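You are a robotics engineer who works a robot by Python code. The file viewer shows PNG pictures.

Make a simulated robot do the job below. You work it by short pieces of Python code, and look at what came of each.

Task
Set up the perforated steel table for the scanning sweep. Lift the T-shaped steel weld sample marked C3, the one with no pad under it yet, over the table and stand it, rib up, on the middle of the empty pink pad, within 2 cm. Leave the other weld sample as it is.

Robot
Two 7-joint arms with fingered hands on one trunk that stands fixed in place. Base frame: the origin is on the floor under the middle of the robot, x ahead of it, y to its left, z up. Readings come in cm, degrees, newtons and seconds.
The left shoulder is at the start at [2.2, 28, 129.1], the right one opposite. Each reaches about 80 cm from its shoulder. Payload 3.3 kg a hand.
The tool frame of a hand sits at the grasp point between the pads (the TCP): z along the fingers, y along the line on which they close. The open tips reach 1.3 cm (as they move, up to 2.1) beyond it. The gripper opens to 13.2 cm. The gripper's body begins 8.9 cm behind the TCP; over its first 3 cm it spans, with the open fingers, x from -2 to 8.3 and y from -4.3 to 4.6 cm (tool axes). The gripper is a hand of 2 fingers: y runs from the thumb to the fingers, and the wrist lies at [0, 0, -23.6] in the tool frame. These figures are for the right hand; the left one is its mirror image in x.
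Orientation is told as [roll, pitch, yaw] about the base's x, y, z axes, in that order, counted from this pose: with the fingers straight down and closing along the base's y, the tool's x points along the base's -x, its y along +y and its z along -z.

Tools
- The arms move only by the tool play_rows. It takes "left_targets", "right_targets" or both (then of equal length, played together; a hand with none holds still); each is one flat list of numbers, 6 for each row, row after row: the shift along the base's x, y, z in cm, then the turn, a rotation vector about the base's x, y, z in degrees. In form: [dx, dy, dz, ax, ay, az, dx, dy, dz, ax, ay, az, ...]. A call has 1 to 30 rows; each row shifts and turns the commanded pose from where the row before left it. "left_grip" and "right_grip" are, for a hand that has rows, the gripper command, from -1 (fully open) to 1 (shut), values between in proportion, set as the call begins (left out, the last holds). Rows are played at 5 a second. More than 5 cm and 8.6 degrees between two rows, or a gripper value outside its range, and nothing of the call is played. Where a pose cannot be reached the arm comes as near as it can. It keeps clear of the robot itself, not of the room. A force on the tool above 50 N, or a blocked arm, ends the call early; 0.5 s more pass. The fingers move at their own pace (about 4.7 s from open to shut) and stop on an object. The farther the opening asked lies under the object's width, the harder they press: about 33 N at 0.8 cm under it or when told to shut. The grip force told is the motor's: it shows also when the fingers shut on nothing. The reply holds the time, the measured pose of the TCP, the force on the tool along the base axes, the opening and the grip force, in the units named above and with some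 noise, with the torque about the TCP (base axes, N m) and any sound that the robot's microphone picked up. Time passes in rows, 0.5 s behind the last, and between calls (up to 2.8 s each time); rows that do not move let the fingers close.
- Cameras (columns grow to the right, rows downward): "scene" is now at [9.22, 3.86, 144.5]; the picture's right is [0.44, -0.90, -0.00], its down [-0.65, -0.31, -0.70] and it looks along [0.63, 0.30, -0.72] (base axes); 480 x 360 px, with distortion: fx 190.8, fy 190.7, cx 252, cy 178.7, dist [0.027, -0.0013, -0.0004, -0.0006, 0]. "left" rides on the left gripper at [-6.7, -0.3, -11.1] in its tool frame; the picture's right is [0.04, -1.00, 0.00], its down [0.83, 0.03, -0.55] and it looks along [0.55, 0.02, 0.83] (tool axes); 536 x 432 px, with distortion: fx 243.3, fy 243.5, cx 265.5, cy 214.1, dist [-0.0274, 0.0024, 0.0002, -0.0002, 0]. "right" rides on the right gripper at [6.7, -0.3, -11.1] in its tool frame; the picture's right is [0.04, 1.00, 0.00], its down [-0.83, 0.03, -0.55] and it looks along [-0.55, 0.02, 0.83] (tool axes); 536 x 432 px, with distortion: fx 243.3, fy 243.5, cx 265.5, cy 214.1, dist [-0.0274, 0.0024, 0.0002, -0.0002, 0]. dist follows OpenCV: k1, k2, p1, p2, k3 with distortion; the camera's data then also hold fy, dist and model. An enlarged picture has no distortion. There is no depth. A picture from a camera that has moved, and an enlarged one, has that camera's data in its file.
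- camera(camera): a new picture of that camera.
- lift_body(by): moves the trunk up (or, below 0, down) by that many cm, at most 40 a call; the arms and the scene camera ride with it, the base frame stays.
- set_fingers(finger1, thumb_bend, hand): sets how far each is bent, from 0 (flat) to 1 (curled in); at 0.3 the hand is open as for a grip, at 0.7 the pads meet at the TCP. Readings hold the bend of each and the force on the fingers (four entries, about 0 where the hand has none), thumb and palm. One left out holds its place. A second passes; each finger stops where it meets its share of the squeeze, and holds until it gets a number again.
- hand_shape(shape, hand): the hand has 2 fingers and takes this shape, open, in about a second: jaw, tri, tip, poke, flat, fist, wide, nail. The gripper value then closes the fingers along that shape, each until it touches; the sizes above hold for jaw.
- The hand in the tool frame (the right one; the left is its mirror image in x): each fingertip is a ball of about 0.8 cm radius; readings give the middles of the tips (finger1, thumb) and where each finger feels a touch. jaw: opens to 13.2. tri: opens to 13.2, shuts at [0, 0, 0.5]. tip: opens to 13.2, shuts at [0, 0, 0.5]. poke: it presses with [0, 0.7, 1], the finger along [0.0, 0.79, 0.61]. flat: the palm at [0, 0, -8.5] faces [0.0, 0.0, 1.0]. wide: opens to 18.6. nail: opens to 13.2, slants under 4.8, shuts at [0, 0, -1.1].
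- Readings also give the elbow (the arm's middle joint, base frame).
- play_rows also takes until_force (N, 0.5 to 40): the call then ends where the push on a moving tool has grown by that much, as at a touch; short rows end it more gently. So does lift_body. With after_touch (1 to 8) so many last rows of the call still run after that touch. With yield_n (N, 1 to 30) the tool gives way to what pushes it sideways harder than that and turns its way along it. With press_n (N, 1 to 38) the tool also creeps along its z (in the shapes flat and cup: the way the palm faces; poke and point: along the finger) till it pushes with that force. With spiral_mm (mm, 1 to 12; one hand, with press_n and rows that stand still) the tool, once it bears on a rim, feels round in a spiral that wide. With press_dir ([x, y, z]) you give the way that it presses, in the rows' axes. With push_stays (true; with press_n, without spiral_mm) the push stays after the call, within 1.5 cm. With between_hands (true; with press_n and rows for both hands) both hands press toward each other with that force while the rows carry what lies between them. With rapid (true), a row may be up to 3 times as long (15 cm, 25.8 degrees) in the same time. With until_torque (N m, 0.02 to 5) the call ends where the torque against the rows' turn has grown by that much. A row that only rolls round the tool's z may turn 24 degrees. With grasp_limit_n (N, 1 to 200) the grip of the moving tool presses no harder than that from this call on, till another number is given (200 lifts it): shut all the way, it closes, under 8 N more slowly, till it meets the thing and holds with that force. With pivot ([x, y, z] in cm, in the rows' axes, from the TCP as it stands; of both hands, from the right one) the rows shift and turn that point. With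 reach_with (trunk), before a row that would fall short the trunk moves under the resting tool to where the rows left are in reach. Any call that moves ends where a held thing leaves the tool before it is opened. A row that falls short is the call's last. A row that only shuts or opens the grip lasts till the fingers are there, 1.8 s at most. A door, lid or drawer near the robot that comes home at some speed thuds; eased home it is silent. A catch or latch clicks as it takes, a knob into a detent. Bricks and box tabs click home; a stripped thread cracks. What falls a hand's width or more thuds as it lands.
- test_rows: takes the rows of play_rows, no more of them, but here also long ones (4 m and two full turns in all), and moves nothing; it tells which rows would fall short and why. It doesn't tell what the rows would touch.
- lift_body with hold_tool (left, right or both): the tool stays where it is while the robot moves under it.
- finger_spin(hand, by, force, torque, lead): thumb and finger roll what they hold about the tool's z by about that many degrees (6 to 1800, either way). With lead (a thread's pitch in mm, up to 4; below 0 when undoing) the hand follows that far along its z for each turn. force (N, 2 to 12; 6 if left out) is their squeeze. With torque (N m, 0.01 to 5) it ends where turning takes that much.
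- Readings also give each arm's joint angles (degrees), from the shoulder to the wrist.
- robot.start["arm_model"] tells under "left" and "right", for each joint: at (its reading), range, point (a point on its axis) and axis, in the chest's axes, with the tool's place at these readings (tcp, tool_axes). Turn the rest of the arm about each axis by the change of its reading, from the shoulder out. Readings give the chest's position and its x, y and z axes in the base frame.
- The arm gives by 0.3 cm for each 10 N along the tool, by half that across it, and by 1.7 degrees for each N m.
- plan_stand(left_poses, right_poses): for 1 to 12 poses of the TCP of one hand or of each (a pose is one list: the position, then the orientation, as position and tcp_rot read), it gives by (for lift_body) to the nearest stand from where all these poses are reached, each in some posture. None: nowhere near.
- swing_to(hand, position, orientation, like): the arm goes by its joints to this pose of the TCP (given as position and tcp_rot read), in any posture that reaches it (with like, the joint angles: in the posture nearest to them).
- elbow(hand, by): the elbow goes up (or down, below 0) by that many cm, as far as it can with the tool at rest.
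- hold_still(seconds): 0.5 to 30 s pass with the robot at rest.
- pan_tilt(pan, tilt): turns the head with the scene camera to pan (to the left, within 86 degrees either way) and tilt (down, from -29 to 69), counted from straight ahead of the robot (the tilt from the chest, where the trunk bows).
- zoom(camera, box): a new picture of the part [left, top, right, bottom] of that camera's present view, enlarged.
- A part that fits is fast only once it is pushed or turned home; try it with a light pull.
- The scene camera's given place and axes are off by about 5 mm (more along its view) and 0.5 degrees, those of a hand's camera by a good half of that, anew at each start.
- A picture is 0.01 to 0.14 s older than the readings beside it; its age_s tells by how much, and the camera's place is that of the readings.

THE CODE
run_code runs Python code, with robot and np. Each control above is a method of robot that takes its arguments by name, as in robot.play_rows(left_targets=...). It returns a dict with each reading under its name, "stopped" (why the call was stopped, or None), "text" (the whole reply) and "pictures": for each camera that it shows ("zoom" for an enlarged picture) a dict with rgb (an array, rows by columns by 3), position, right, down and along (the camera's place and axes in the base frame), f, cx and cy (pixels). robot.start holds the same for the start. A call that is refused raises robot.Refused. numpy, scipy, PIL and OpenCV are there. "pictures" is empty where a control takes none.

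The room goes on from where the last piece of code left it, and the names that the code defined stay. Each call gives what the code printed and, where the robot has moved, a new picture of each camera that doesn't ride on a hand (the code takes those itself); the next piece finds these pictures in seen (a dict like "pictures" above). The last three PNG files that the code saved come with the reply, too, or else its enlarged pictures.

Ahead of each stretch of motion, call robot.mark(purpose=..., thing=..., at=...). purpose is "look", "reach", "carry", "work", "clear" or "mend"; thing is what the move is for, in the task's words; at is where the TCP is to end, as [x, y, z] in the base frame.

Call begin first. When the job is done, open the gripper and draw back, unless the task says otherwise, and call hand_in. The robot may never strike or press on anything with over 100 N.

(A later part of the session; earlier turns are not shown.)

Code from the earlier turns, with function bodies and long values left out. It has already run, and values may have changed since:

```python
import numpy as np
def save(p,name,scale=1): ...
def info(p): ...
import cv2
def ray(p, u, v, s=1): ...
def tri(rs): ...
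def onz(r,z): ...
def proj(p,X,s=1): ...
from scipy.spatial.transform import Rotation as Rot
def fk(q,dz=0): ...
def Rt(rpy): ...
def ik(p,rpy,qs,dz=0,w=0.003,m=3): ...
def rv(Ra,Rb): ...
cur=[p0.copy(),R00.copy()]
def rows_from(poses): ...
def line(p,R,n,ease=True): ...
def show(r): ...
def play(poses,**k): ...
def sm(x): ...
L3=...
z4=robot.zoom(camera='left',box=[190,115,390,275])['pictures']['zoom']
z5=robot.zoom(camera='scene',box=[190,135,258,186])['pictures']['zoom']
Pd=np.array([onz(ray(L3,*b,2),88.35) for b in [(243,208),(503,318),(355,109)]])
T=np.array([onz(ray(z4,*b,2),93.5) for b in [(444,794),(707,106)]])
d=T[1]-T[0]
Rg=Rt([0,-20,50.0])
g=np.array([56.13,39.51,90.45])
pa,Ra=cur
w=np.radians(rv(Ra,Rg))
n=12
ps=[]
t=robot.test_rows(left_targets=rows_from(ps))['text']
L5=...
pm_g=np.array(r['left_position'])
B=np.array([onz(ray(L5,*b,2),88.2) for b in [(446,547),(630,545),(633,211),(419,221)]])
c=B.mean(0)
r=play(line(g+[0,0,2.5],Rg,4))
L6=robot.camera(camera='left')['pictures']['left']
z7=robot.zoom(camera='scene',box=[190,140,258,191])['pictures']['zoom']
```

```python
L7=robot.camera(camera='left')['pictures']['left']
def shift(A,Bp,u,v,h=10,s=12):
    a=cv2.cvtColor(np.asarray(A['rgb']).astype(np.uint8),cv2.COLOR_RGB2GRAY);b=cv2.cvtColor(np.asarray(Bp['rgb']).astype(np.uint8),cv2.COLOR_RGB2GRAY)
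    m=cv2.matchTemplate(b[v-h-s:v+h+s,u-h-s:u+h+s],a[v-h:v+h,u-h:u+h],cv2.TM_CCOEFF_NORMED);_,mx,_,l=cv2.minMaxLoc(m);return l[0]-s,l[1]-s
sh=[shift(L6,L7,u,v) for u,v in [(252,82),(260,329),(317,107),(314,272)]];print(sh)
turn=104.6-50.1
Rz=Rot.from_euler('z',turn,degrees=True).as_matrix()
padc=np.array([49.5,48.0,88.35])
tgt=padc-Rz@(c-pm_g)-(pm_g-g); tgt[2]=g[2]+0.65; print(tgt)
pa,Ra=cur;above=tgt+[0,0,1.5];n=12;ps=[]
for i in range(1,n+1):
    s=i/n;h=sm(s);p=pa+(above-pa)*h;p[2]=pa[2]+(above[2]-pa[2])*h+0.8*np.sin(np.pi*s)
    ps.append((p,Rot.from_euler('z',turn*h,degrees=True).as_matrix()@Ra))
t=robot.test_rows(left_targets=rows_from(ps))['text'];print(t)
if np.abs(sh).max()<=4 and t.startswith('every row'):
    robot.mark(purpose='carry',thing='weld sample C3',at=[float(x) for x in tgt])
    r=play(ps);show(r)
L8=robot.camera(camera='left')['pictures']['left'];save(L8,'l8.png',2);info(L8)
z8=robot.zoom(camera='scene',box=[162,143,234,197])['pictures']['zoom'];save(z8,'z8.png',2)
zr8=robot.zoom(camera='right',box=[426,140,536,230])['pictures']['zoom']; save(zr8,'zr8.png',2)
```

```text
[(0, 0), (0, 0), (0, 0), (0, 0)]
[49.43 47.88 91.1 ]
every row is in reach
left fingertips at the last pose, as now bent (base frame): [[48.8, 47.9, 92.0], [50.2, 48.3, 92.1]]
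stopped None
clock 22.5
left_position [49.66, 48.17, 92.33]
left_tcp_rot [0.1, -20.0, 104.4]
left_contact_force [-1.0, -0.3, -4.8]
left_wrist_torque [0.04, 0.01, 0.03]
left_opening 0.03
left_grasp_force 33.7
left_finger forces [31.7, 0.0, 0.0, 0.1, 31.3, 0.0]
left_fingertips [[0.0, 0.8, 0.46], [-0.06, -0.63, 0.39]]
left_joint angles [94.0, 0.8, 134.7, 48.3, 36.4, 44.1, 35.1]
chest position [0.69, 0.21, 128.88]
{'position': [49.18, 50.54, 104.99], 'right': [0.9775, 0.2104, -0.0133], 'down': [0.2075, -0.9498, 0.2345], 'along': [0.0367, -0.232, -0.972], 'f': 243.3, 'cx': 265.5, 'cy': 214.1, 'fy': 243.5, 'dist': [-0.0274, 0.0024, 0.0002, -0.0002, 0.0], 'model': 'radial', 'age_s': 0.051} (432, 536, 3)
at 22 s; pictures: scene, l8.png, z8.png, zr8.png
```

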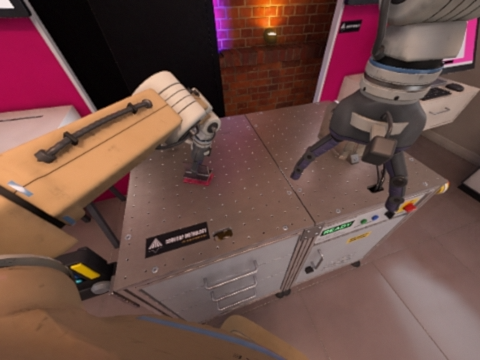

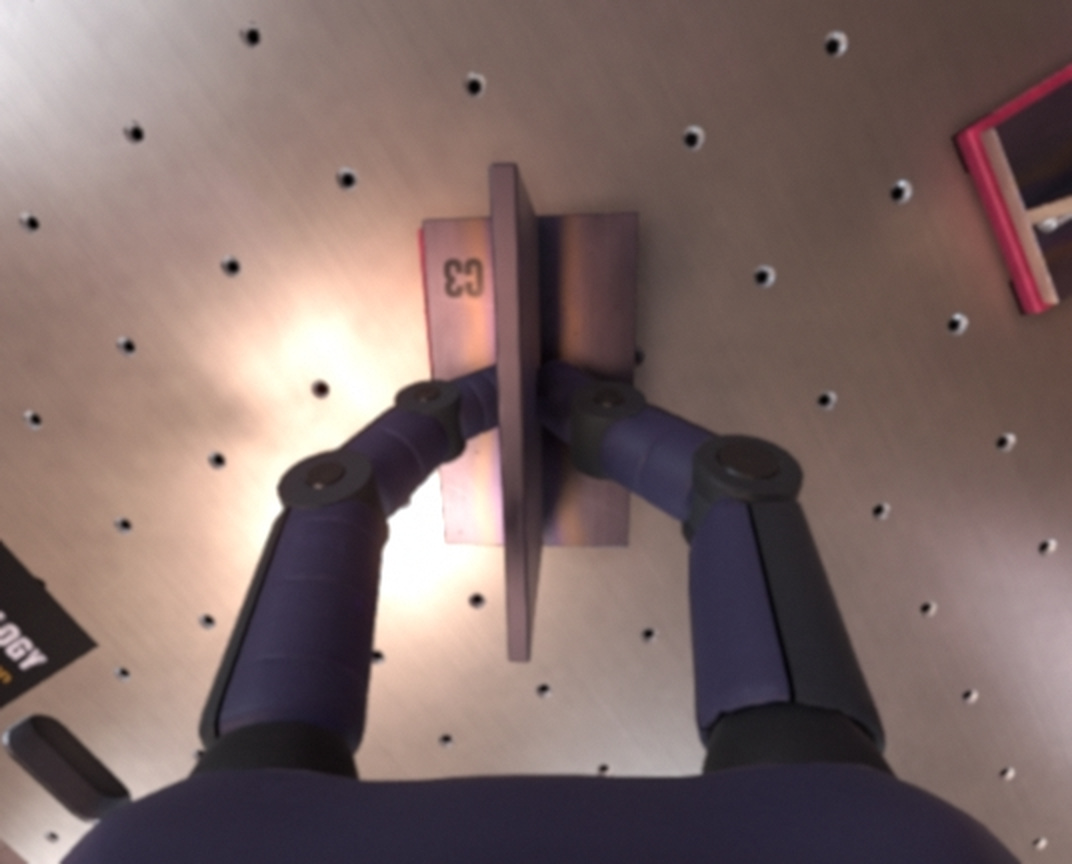

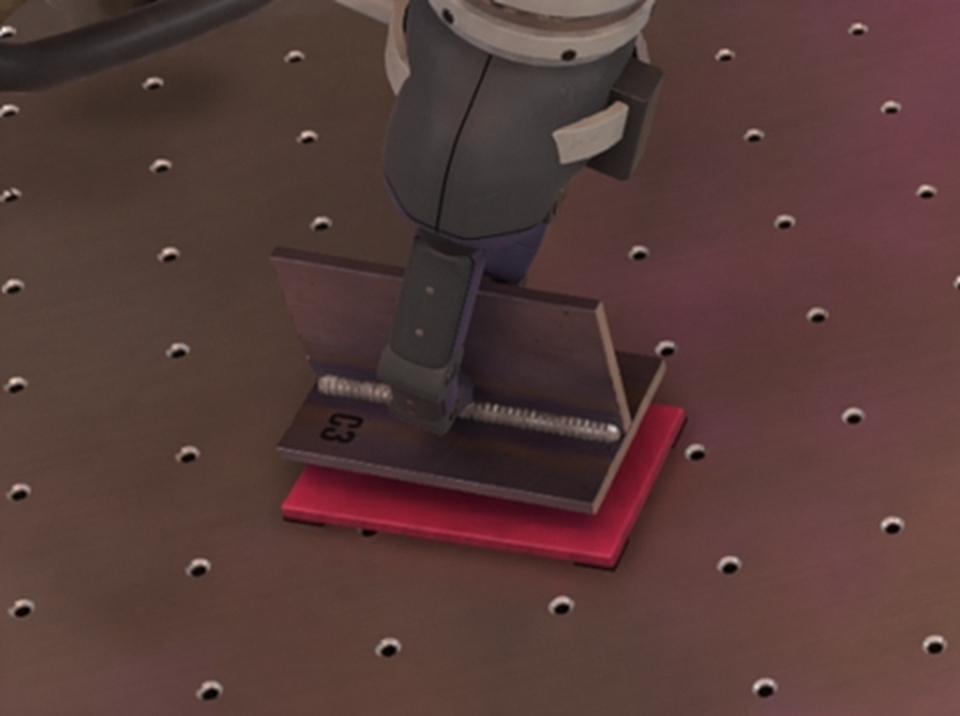

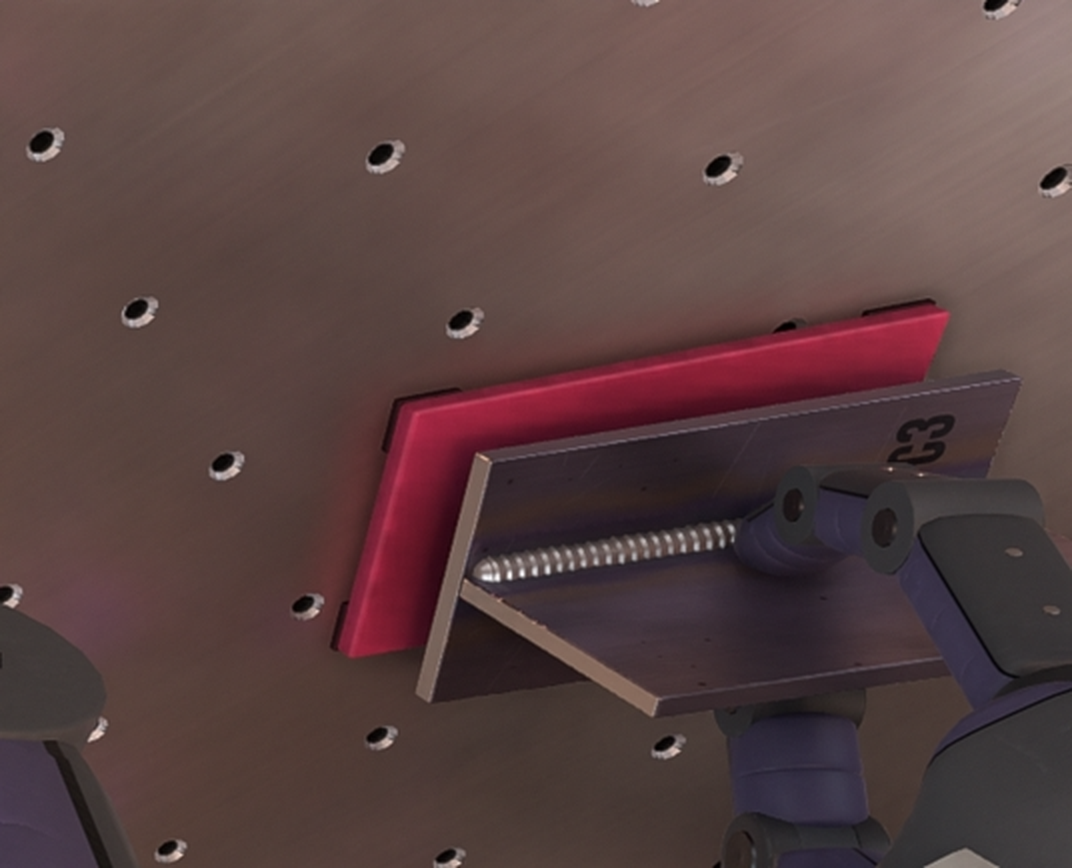

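```python
Ps=[tri([ray(z8,*a,2),ray(zr8,*b,2)])[0] for a,b in [((282,506),(949,313)),((610,557),(414,413)),((683,409),(352,658))]]
Cs=[tri([ray(z8,*a,2),ray(zr8,*b,2)])[0] for a,b in [((277,446),(1021,379)),((594,501),(492,461)),((664,357),(432,702))]]
Ps=np.array(Ps);Cs=np.array(Cs);print(Ps,Cs,(Cs[0]+Cs[2])/2-(Ps[0]+Ps[2])/2)
for Q in (Ps,Cs): d=Q[0]-Q[1];print(np.degrees(np.arctan2(d[1],d[0])))
B=np.array([onz(ray(L8,*b,2),90.3) for b in [(445,544),(627,545),(638,212),(423,219)]]);print(B,B.mean(0),onz(ray(L8,419,229,2),88.35))
```

```text
[[44.58 51.58 88.74]
 [47.27 41.54 88.72]
 [53.14 42.83 89.17]] [[45.17 51.6  90.75]
 [47.38 41.74 90.85]
 [52.93 42.98 91.4 ]] [0.19 0.09 2.12]
104.97392172165172
102.60882045538963
[[47.76 42.59 90.3 ]
 [53.64 43.85 90.3 ]
 [51.35 53.8  90.3 ]
 [45.44 52.36 90.3 ]] [49.55 48.15 90.3 ] [44.87 52.27 88.35]
at 22 s; pictures: none, as the robot has not moved
```

```python
pa,Ra=cur;end=pa+[-0.15,-0.1,-2.0];Rp=Rot.from_euler('z',0.8,degrees=True).as_matrix()@Ra
ps=[];n=7
for i,dz in enumerate([.4,.8,1.15,1.4,1.6,1.8,2.0]):
    h=min(1,(i+1)/3);p=pa+(end-pa)*h;p[2]=pa[2]-dz
    ps.append((p,Rot.from_euler('z',0.8*h,degrees=True).as_matrix()@Ra))
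robot.mark(purpose='carry',thing='weld sample C3',at=[49.5,48.05,90.85])
r=play(ps,until_force=6);show(r)
L9=robot.camera(camera='left')['pictures']['left'];save(L9,'l9.png',2)
z9=robot.zoom(camera='scene',box=[162,143,234,197])['pictures']['zoom'];save(z9,'z9.png',2)
```

```text
stopped stopped in row 7 (left hand): the force on the tool changed by as much as was asked; the commanded pose now lies on the row's line, as far along as the tool got
clock 24.5
left_position [49.6, 47.8, 90.88]
left_tcp_rot [-0.3, -20.2, 105.4]
left_contact_force [0.6, 0.6, -2.8]
left_wrist_torque [0.01, 0.02, 0.02]
left_opening 0.0
left_grasp_force 33.0
left_finger forces [30.9, 0.0, 0.0, 0.0, 30.8, 0.1]
left_fingertips [[0.0, 0.8, 0.46], [0.04, -0.72, 0.41]]
left_joint angles [90.2, 1.6, 130.4, 43.1, 42.7, 42.8, 42.9]
chest position [0.68, 0.18, 128.86]
at 24 s; pictures: scene, l9.png, z9.png
```

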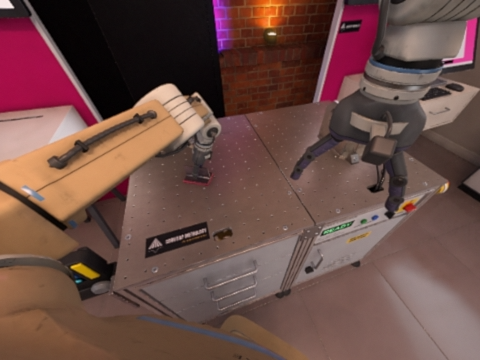

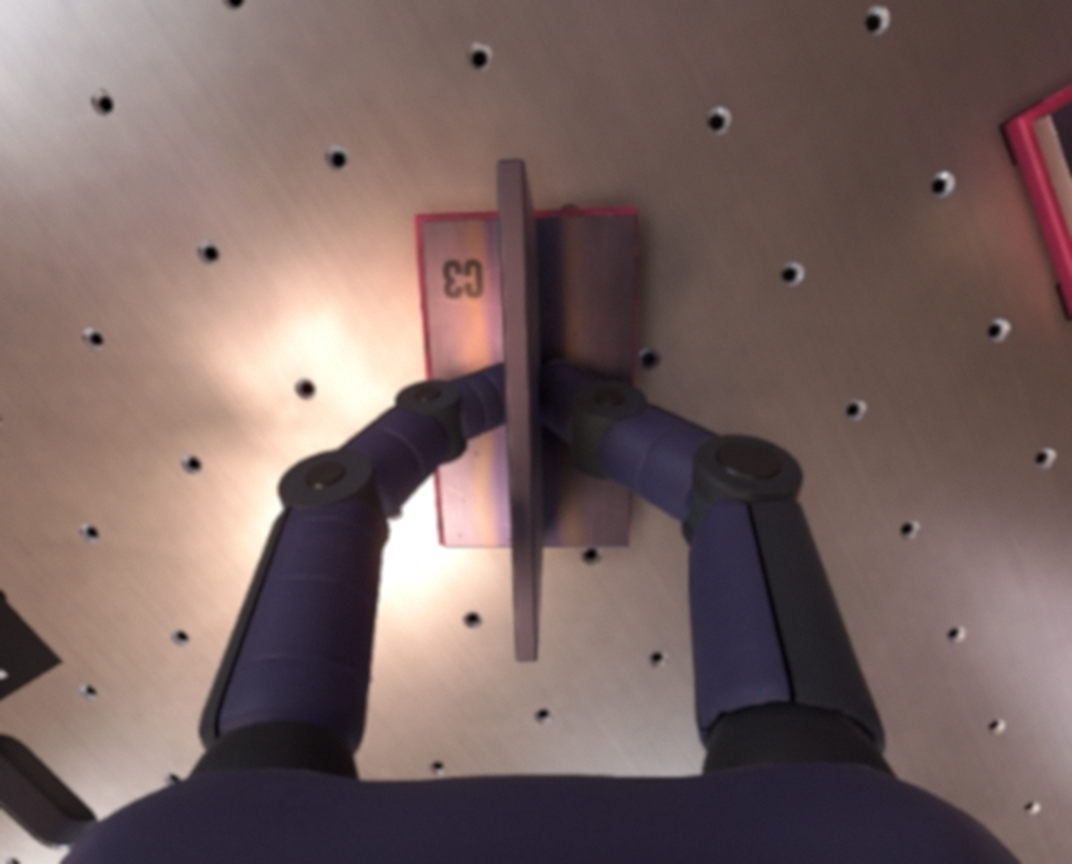

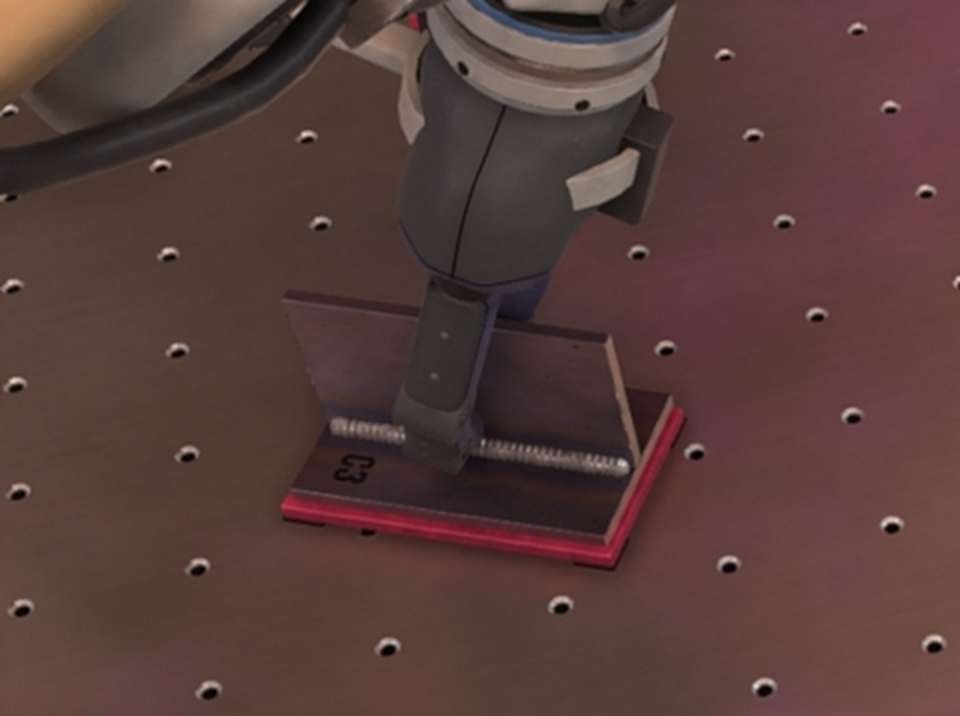

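```python
cur[0]=np.array(r['left_position']);cur[1]=Rt(r['left_tcp_rot'])
pa,Ra=cur;end=pa+[-4,0,17];n=10;ps=[]
for i in range(1,n+1):
    s=i/n;p=pa+(end-pa)*sm((s-.4)/.6);p[2]=pa[2]+17*sm(s);ps.append((p,Ra))
t=robot.test_rows(left_targets=rows_from(ps))['text'];print(t)
if t.startswith('every row'):
    robot.mark(purpose='clear',thing='weld sample C3',at=[float(x) for x in end])
    r=play([(pa,Ra)],left_grip=0.55);show(r)
    if r['left_opening']>1.8 and max(r['left_finger forces'])<1:
        r=play(ps,left_grip=-1.0);show(r)
La=robot.camera(camera='left')['pictures']['left'];save(La,'la.png',2)
za=robot.zoom(camera='scene',box=[160,128,244,191])['pictures']['zoom'];save(za,'za.png',2)
zo2=robot.zoom(camera='right',box=[436,150,536,290])['pictures']['zoom']; save(zo2,'zo2.png',2)
```

```text
every row is in reach
left fingertips at the last pose, as now bent (base frame): [[44.7, 47.8, 107.5], [46.1, 48.2, 107.6]]
stopped None
clock 25.6
left_position [49.48, 47.75, 91.02]
left_tcp_rot [-0.2, -20.0, 105.3]
left_contact_force [0.9, -0.2, -0.7]
left_wrist_torque [0.02, -0.01, 0.0]
left_opening 3.07
left_grasp_force 0.1
left_finger forces [0.0, 0.0, 0.0, 0.0, 0.0, 0.0]
left_fingertips [[-0.06, 2.31, 0.46], [0.02, -2.32, 0.38]]
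left_joint angles [90.1, 1.8, 130.8, 42.6, 42.6, 43.2, 43.0]
chest position [0.64, 0.16, 128.87]
stopped None
clock 28.2
left_position [45.43, 48.04, 108.03]
left_tcp_rot [-0.2, -20.0, 105.3]
left_contact_force [-0.2, -0.4, -0.2]
left_wrist_torque [0.0, 0.0, 0.0]
left_opening 13.19
left_grasp_force 0.0
left_finger forces [0.1, 0.0, 0.0, 0.1, 0.1, 0.1]
left_fingertips [[-0.1, 7.44, 0.54], [0.0, -7.51, 0.55]]
left_joint angles [113.6, -10.5, 116.1, 72.1, 57.6, 40.9, 34.8]
chest position [0.72, 0.22, 128.81]
at 28 s; pictures: scene, la.png, za.png, zo2.png
```

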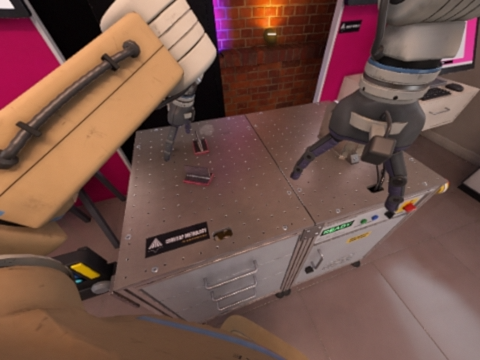

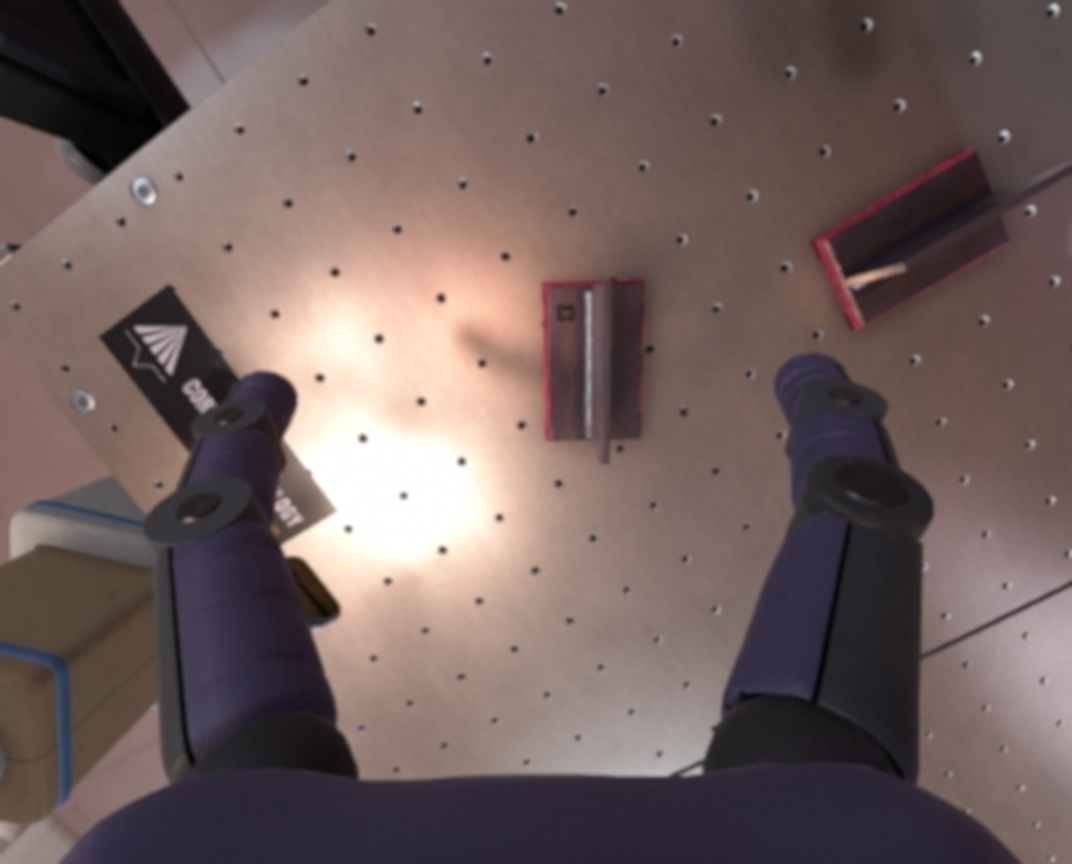

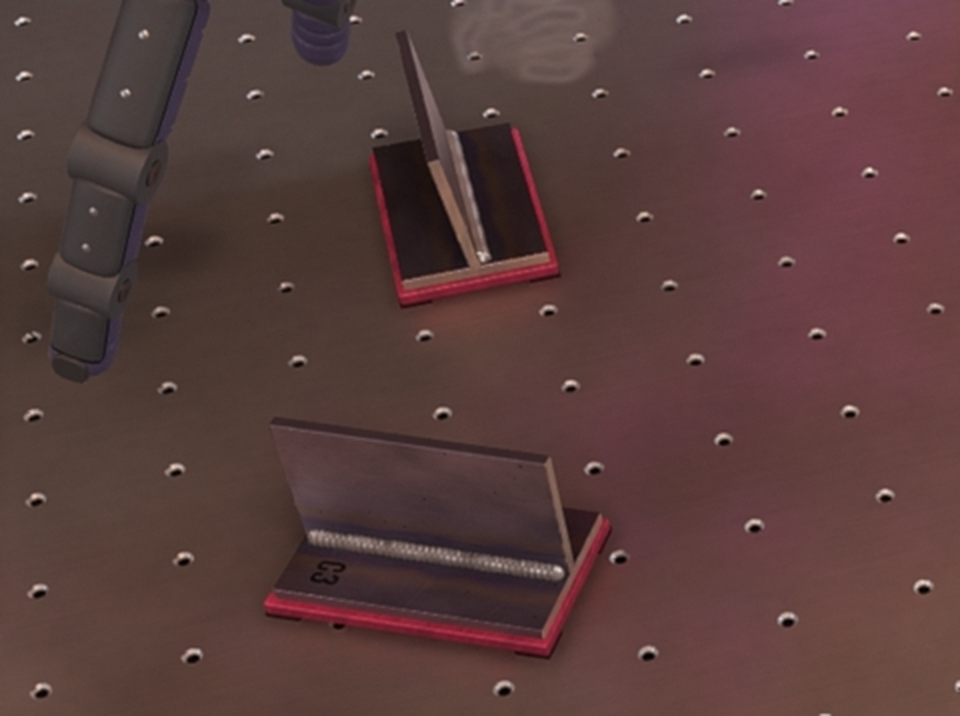

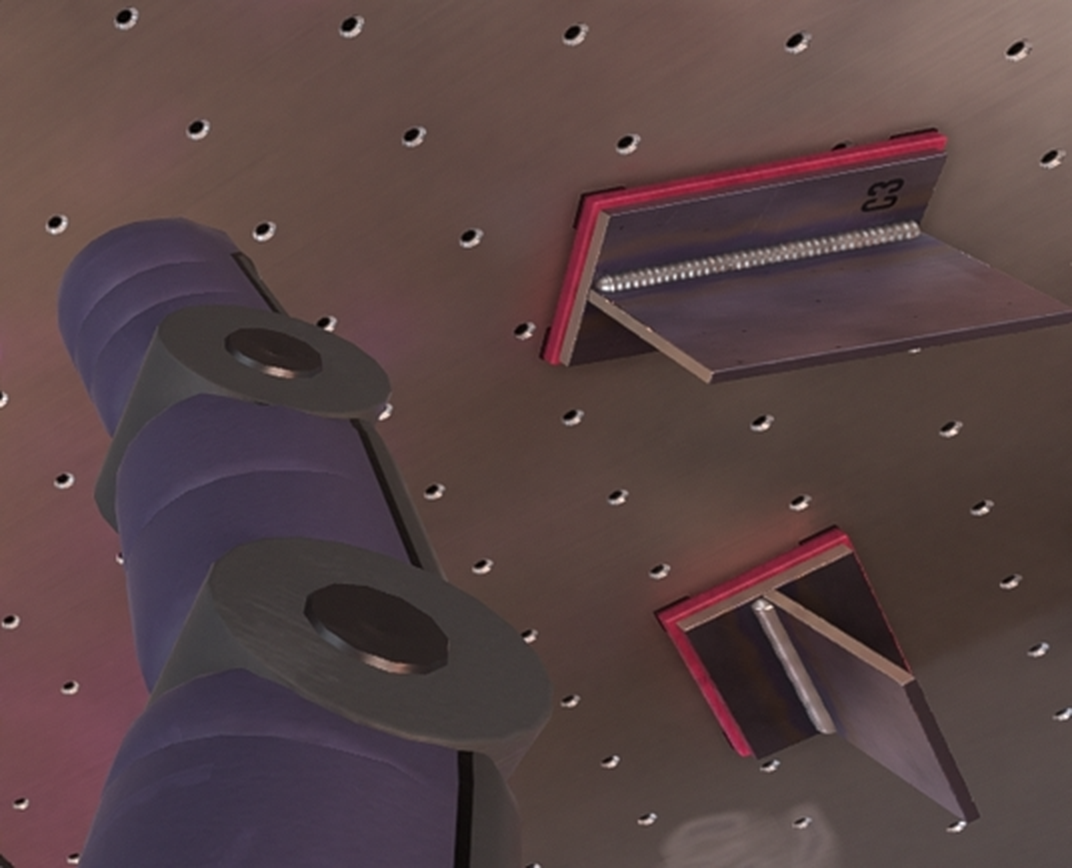

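Request:
hand_in()

```text
Handed in.
```

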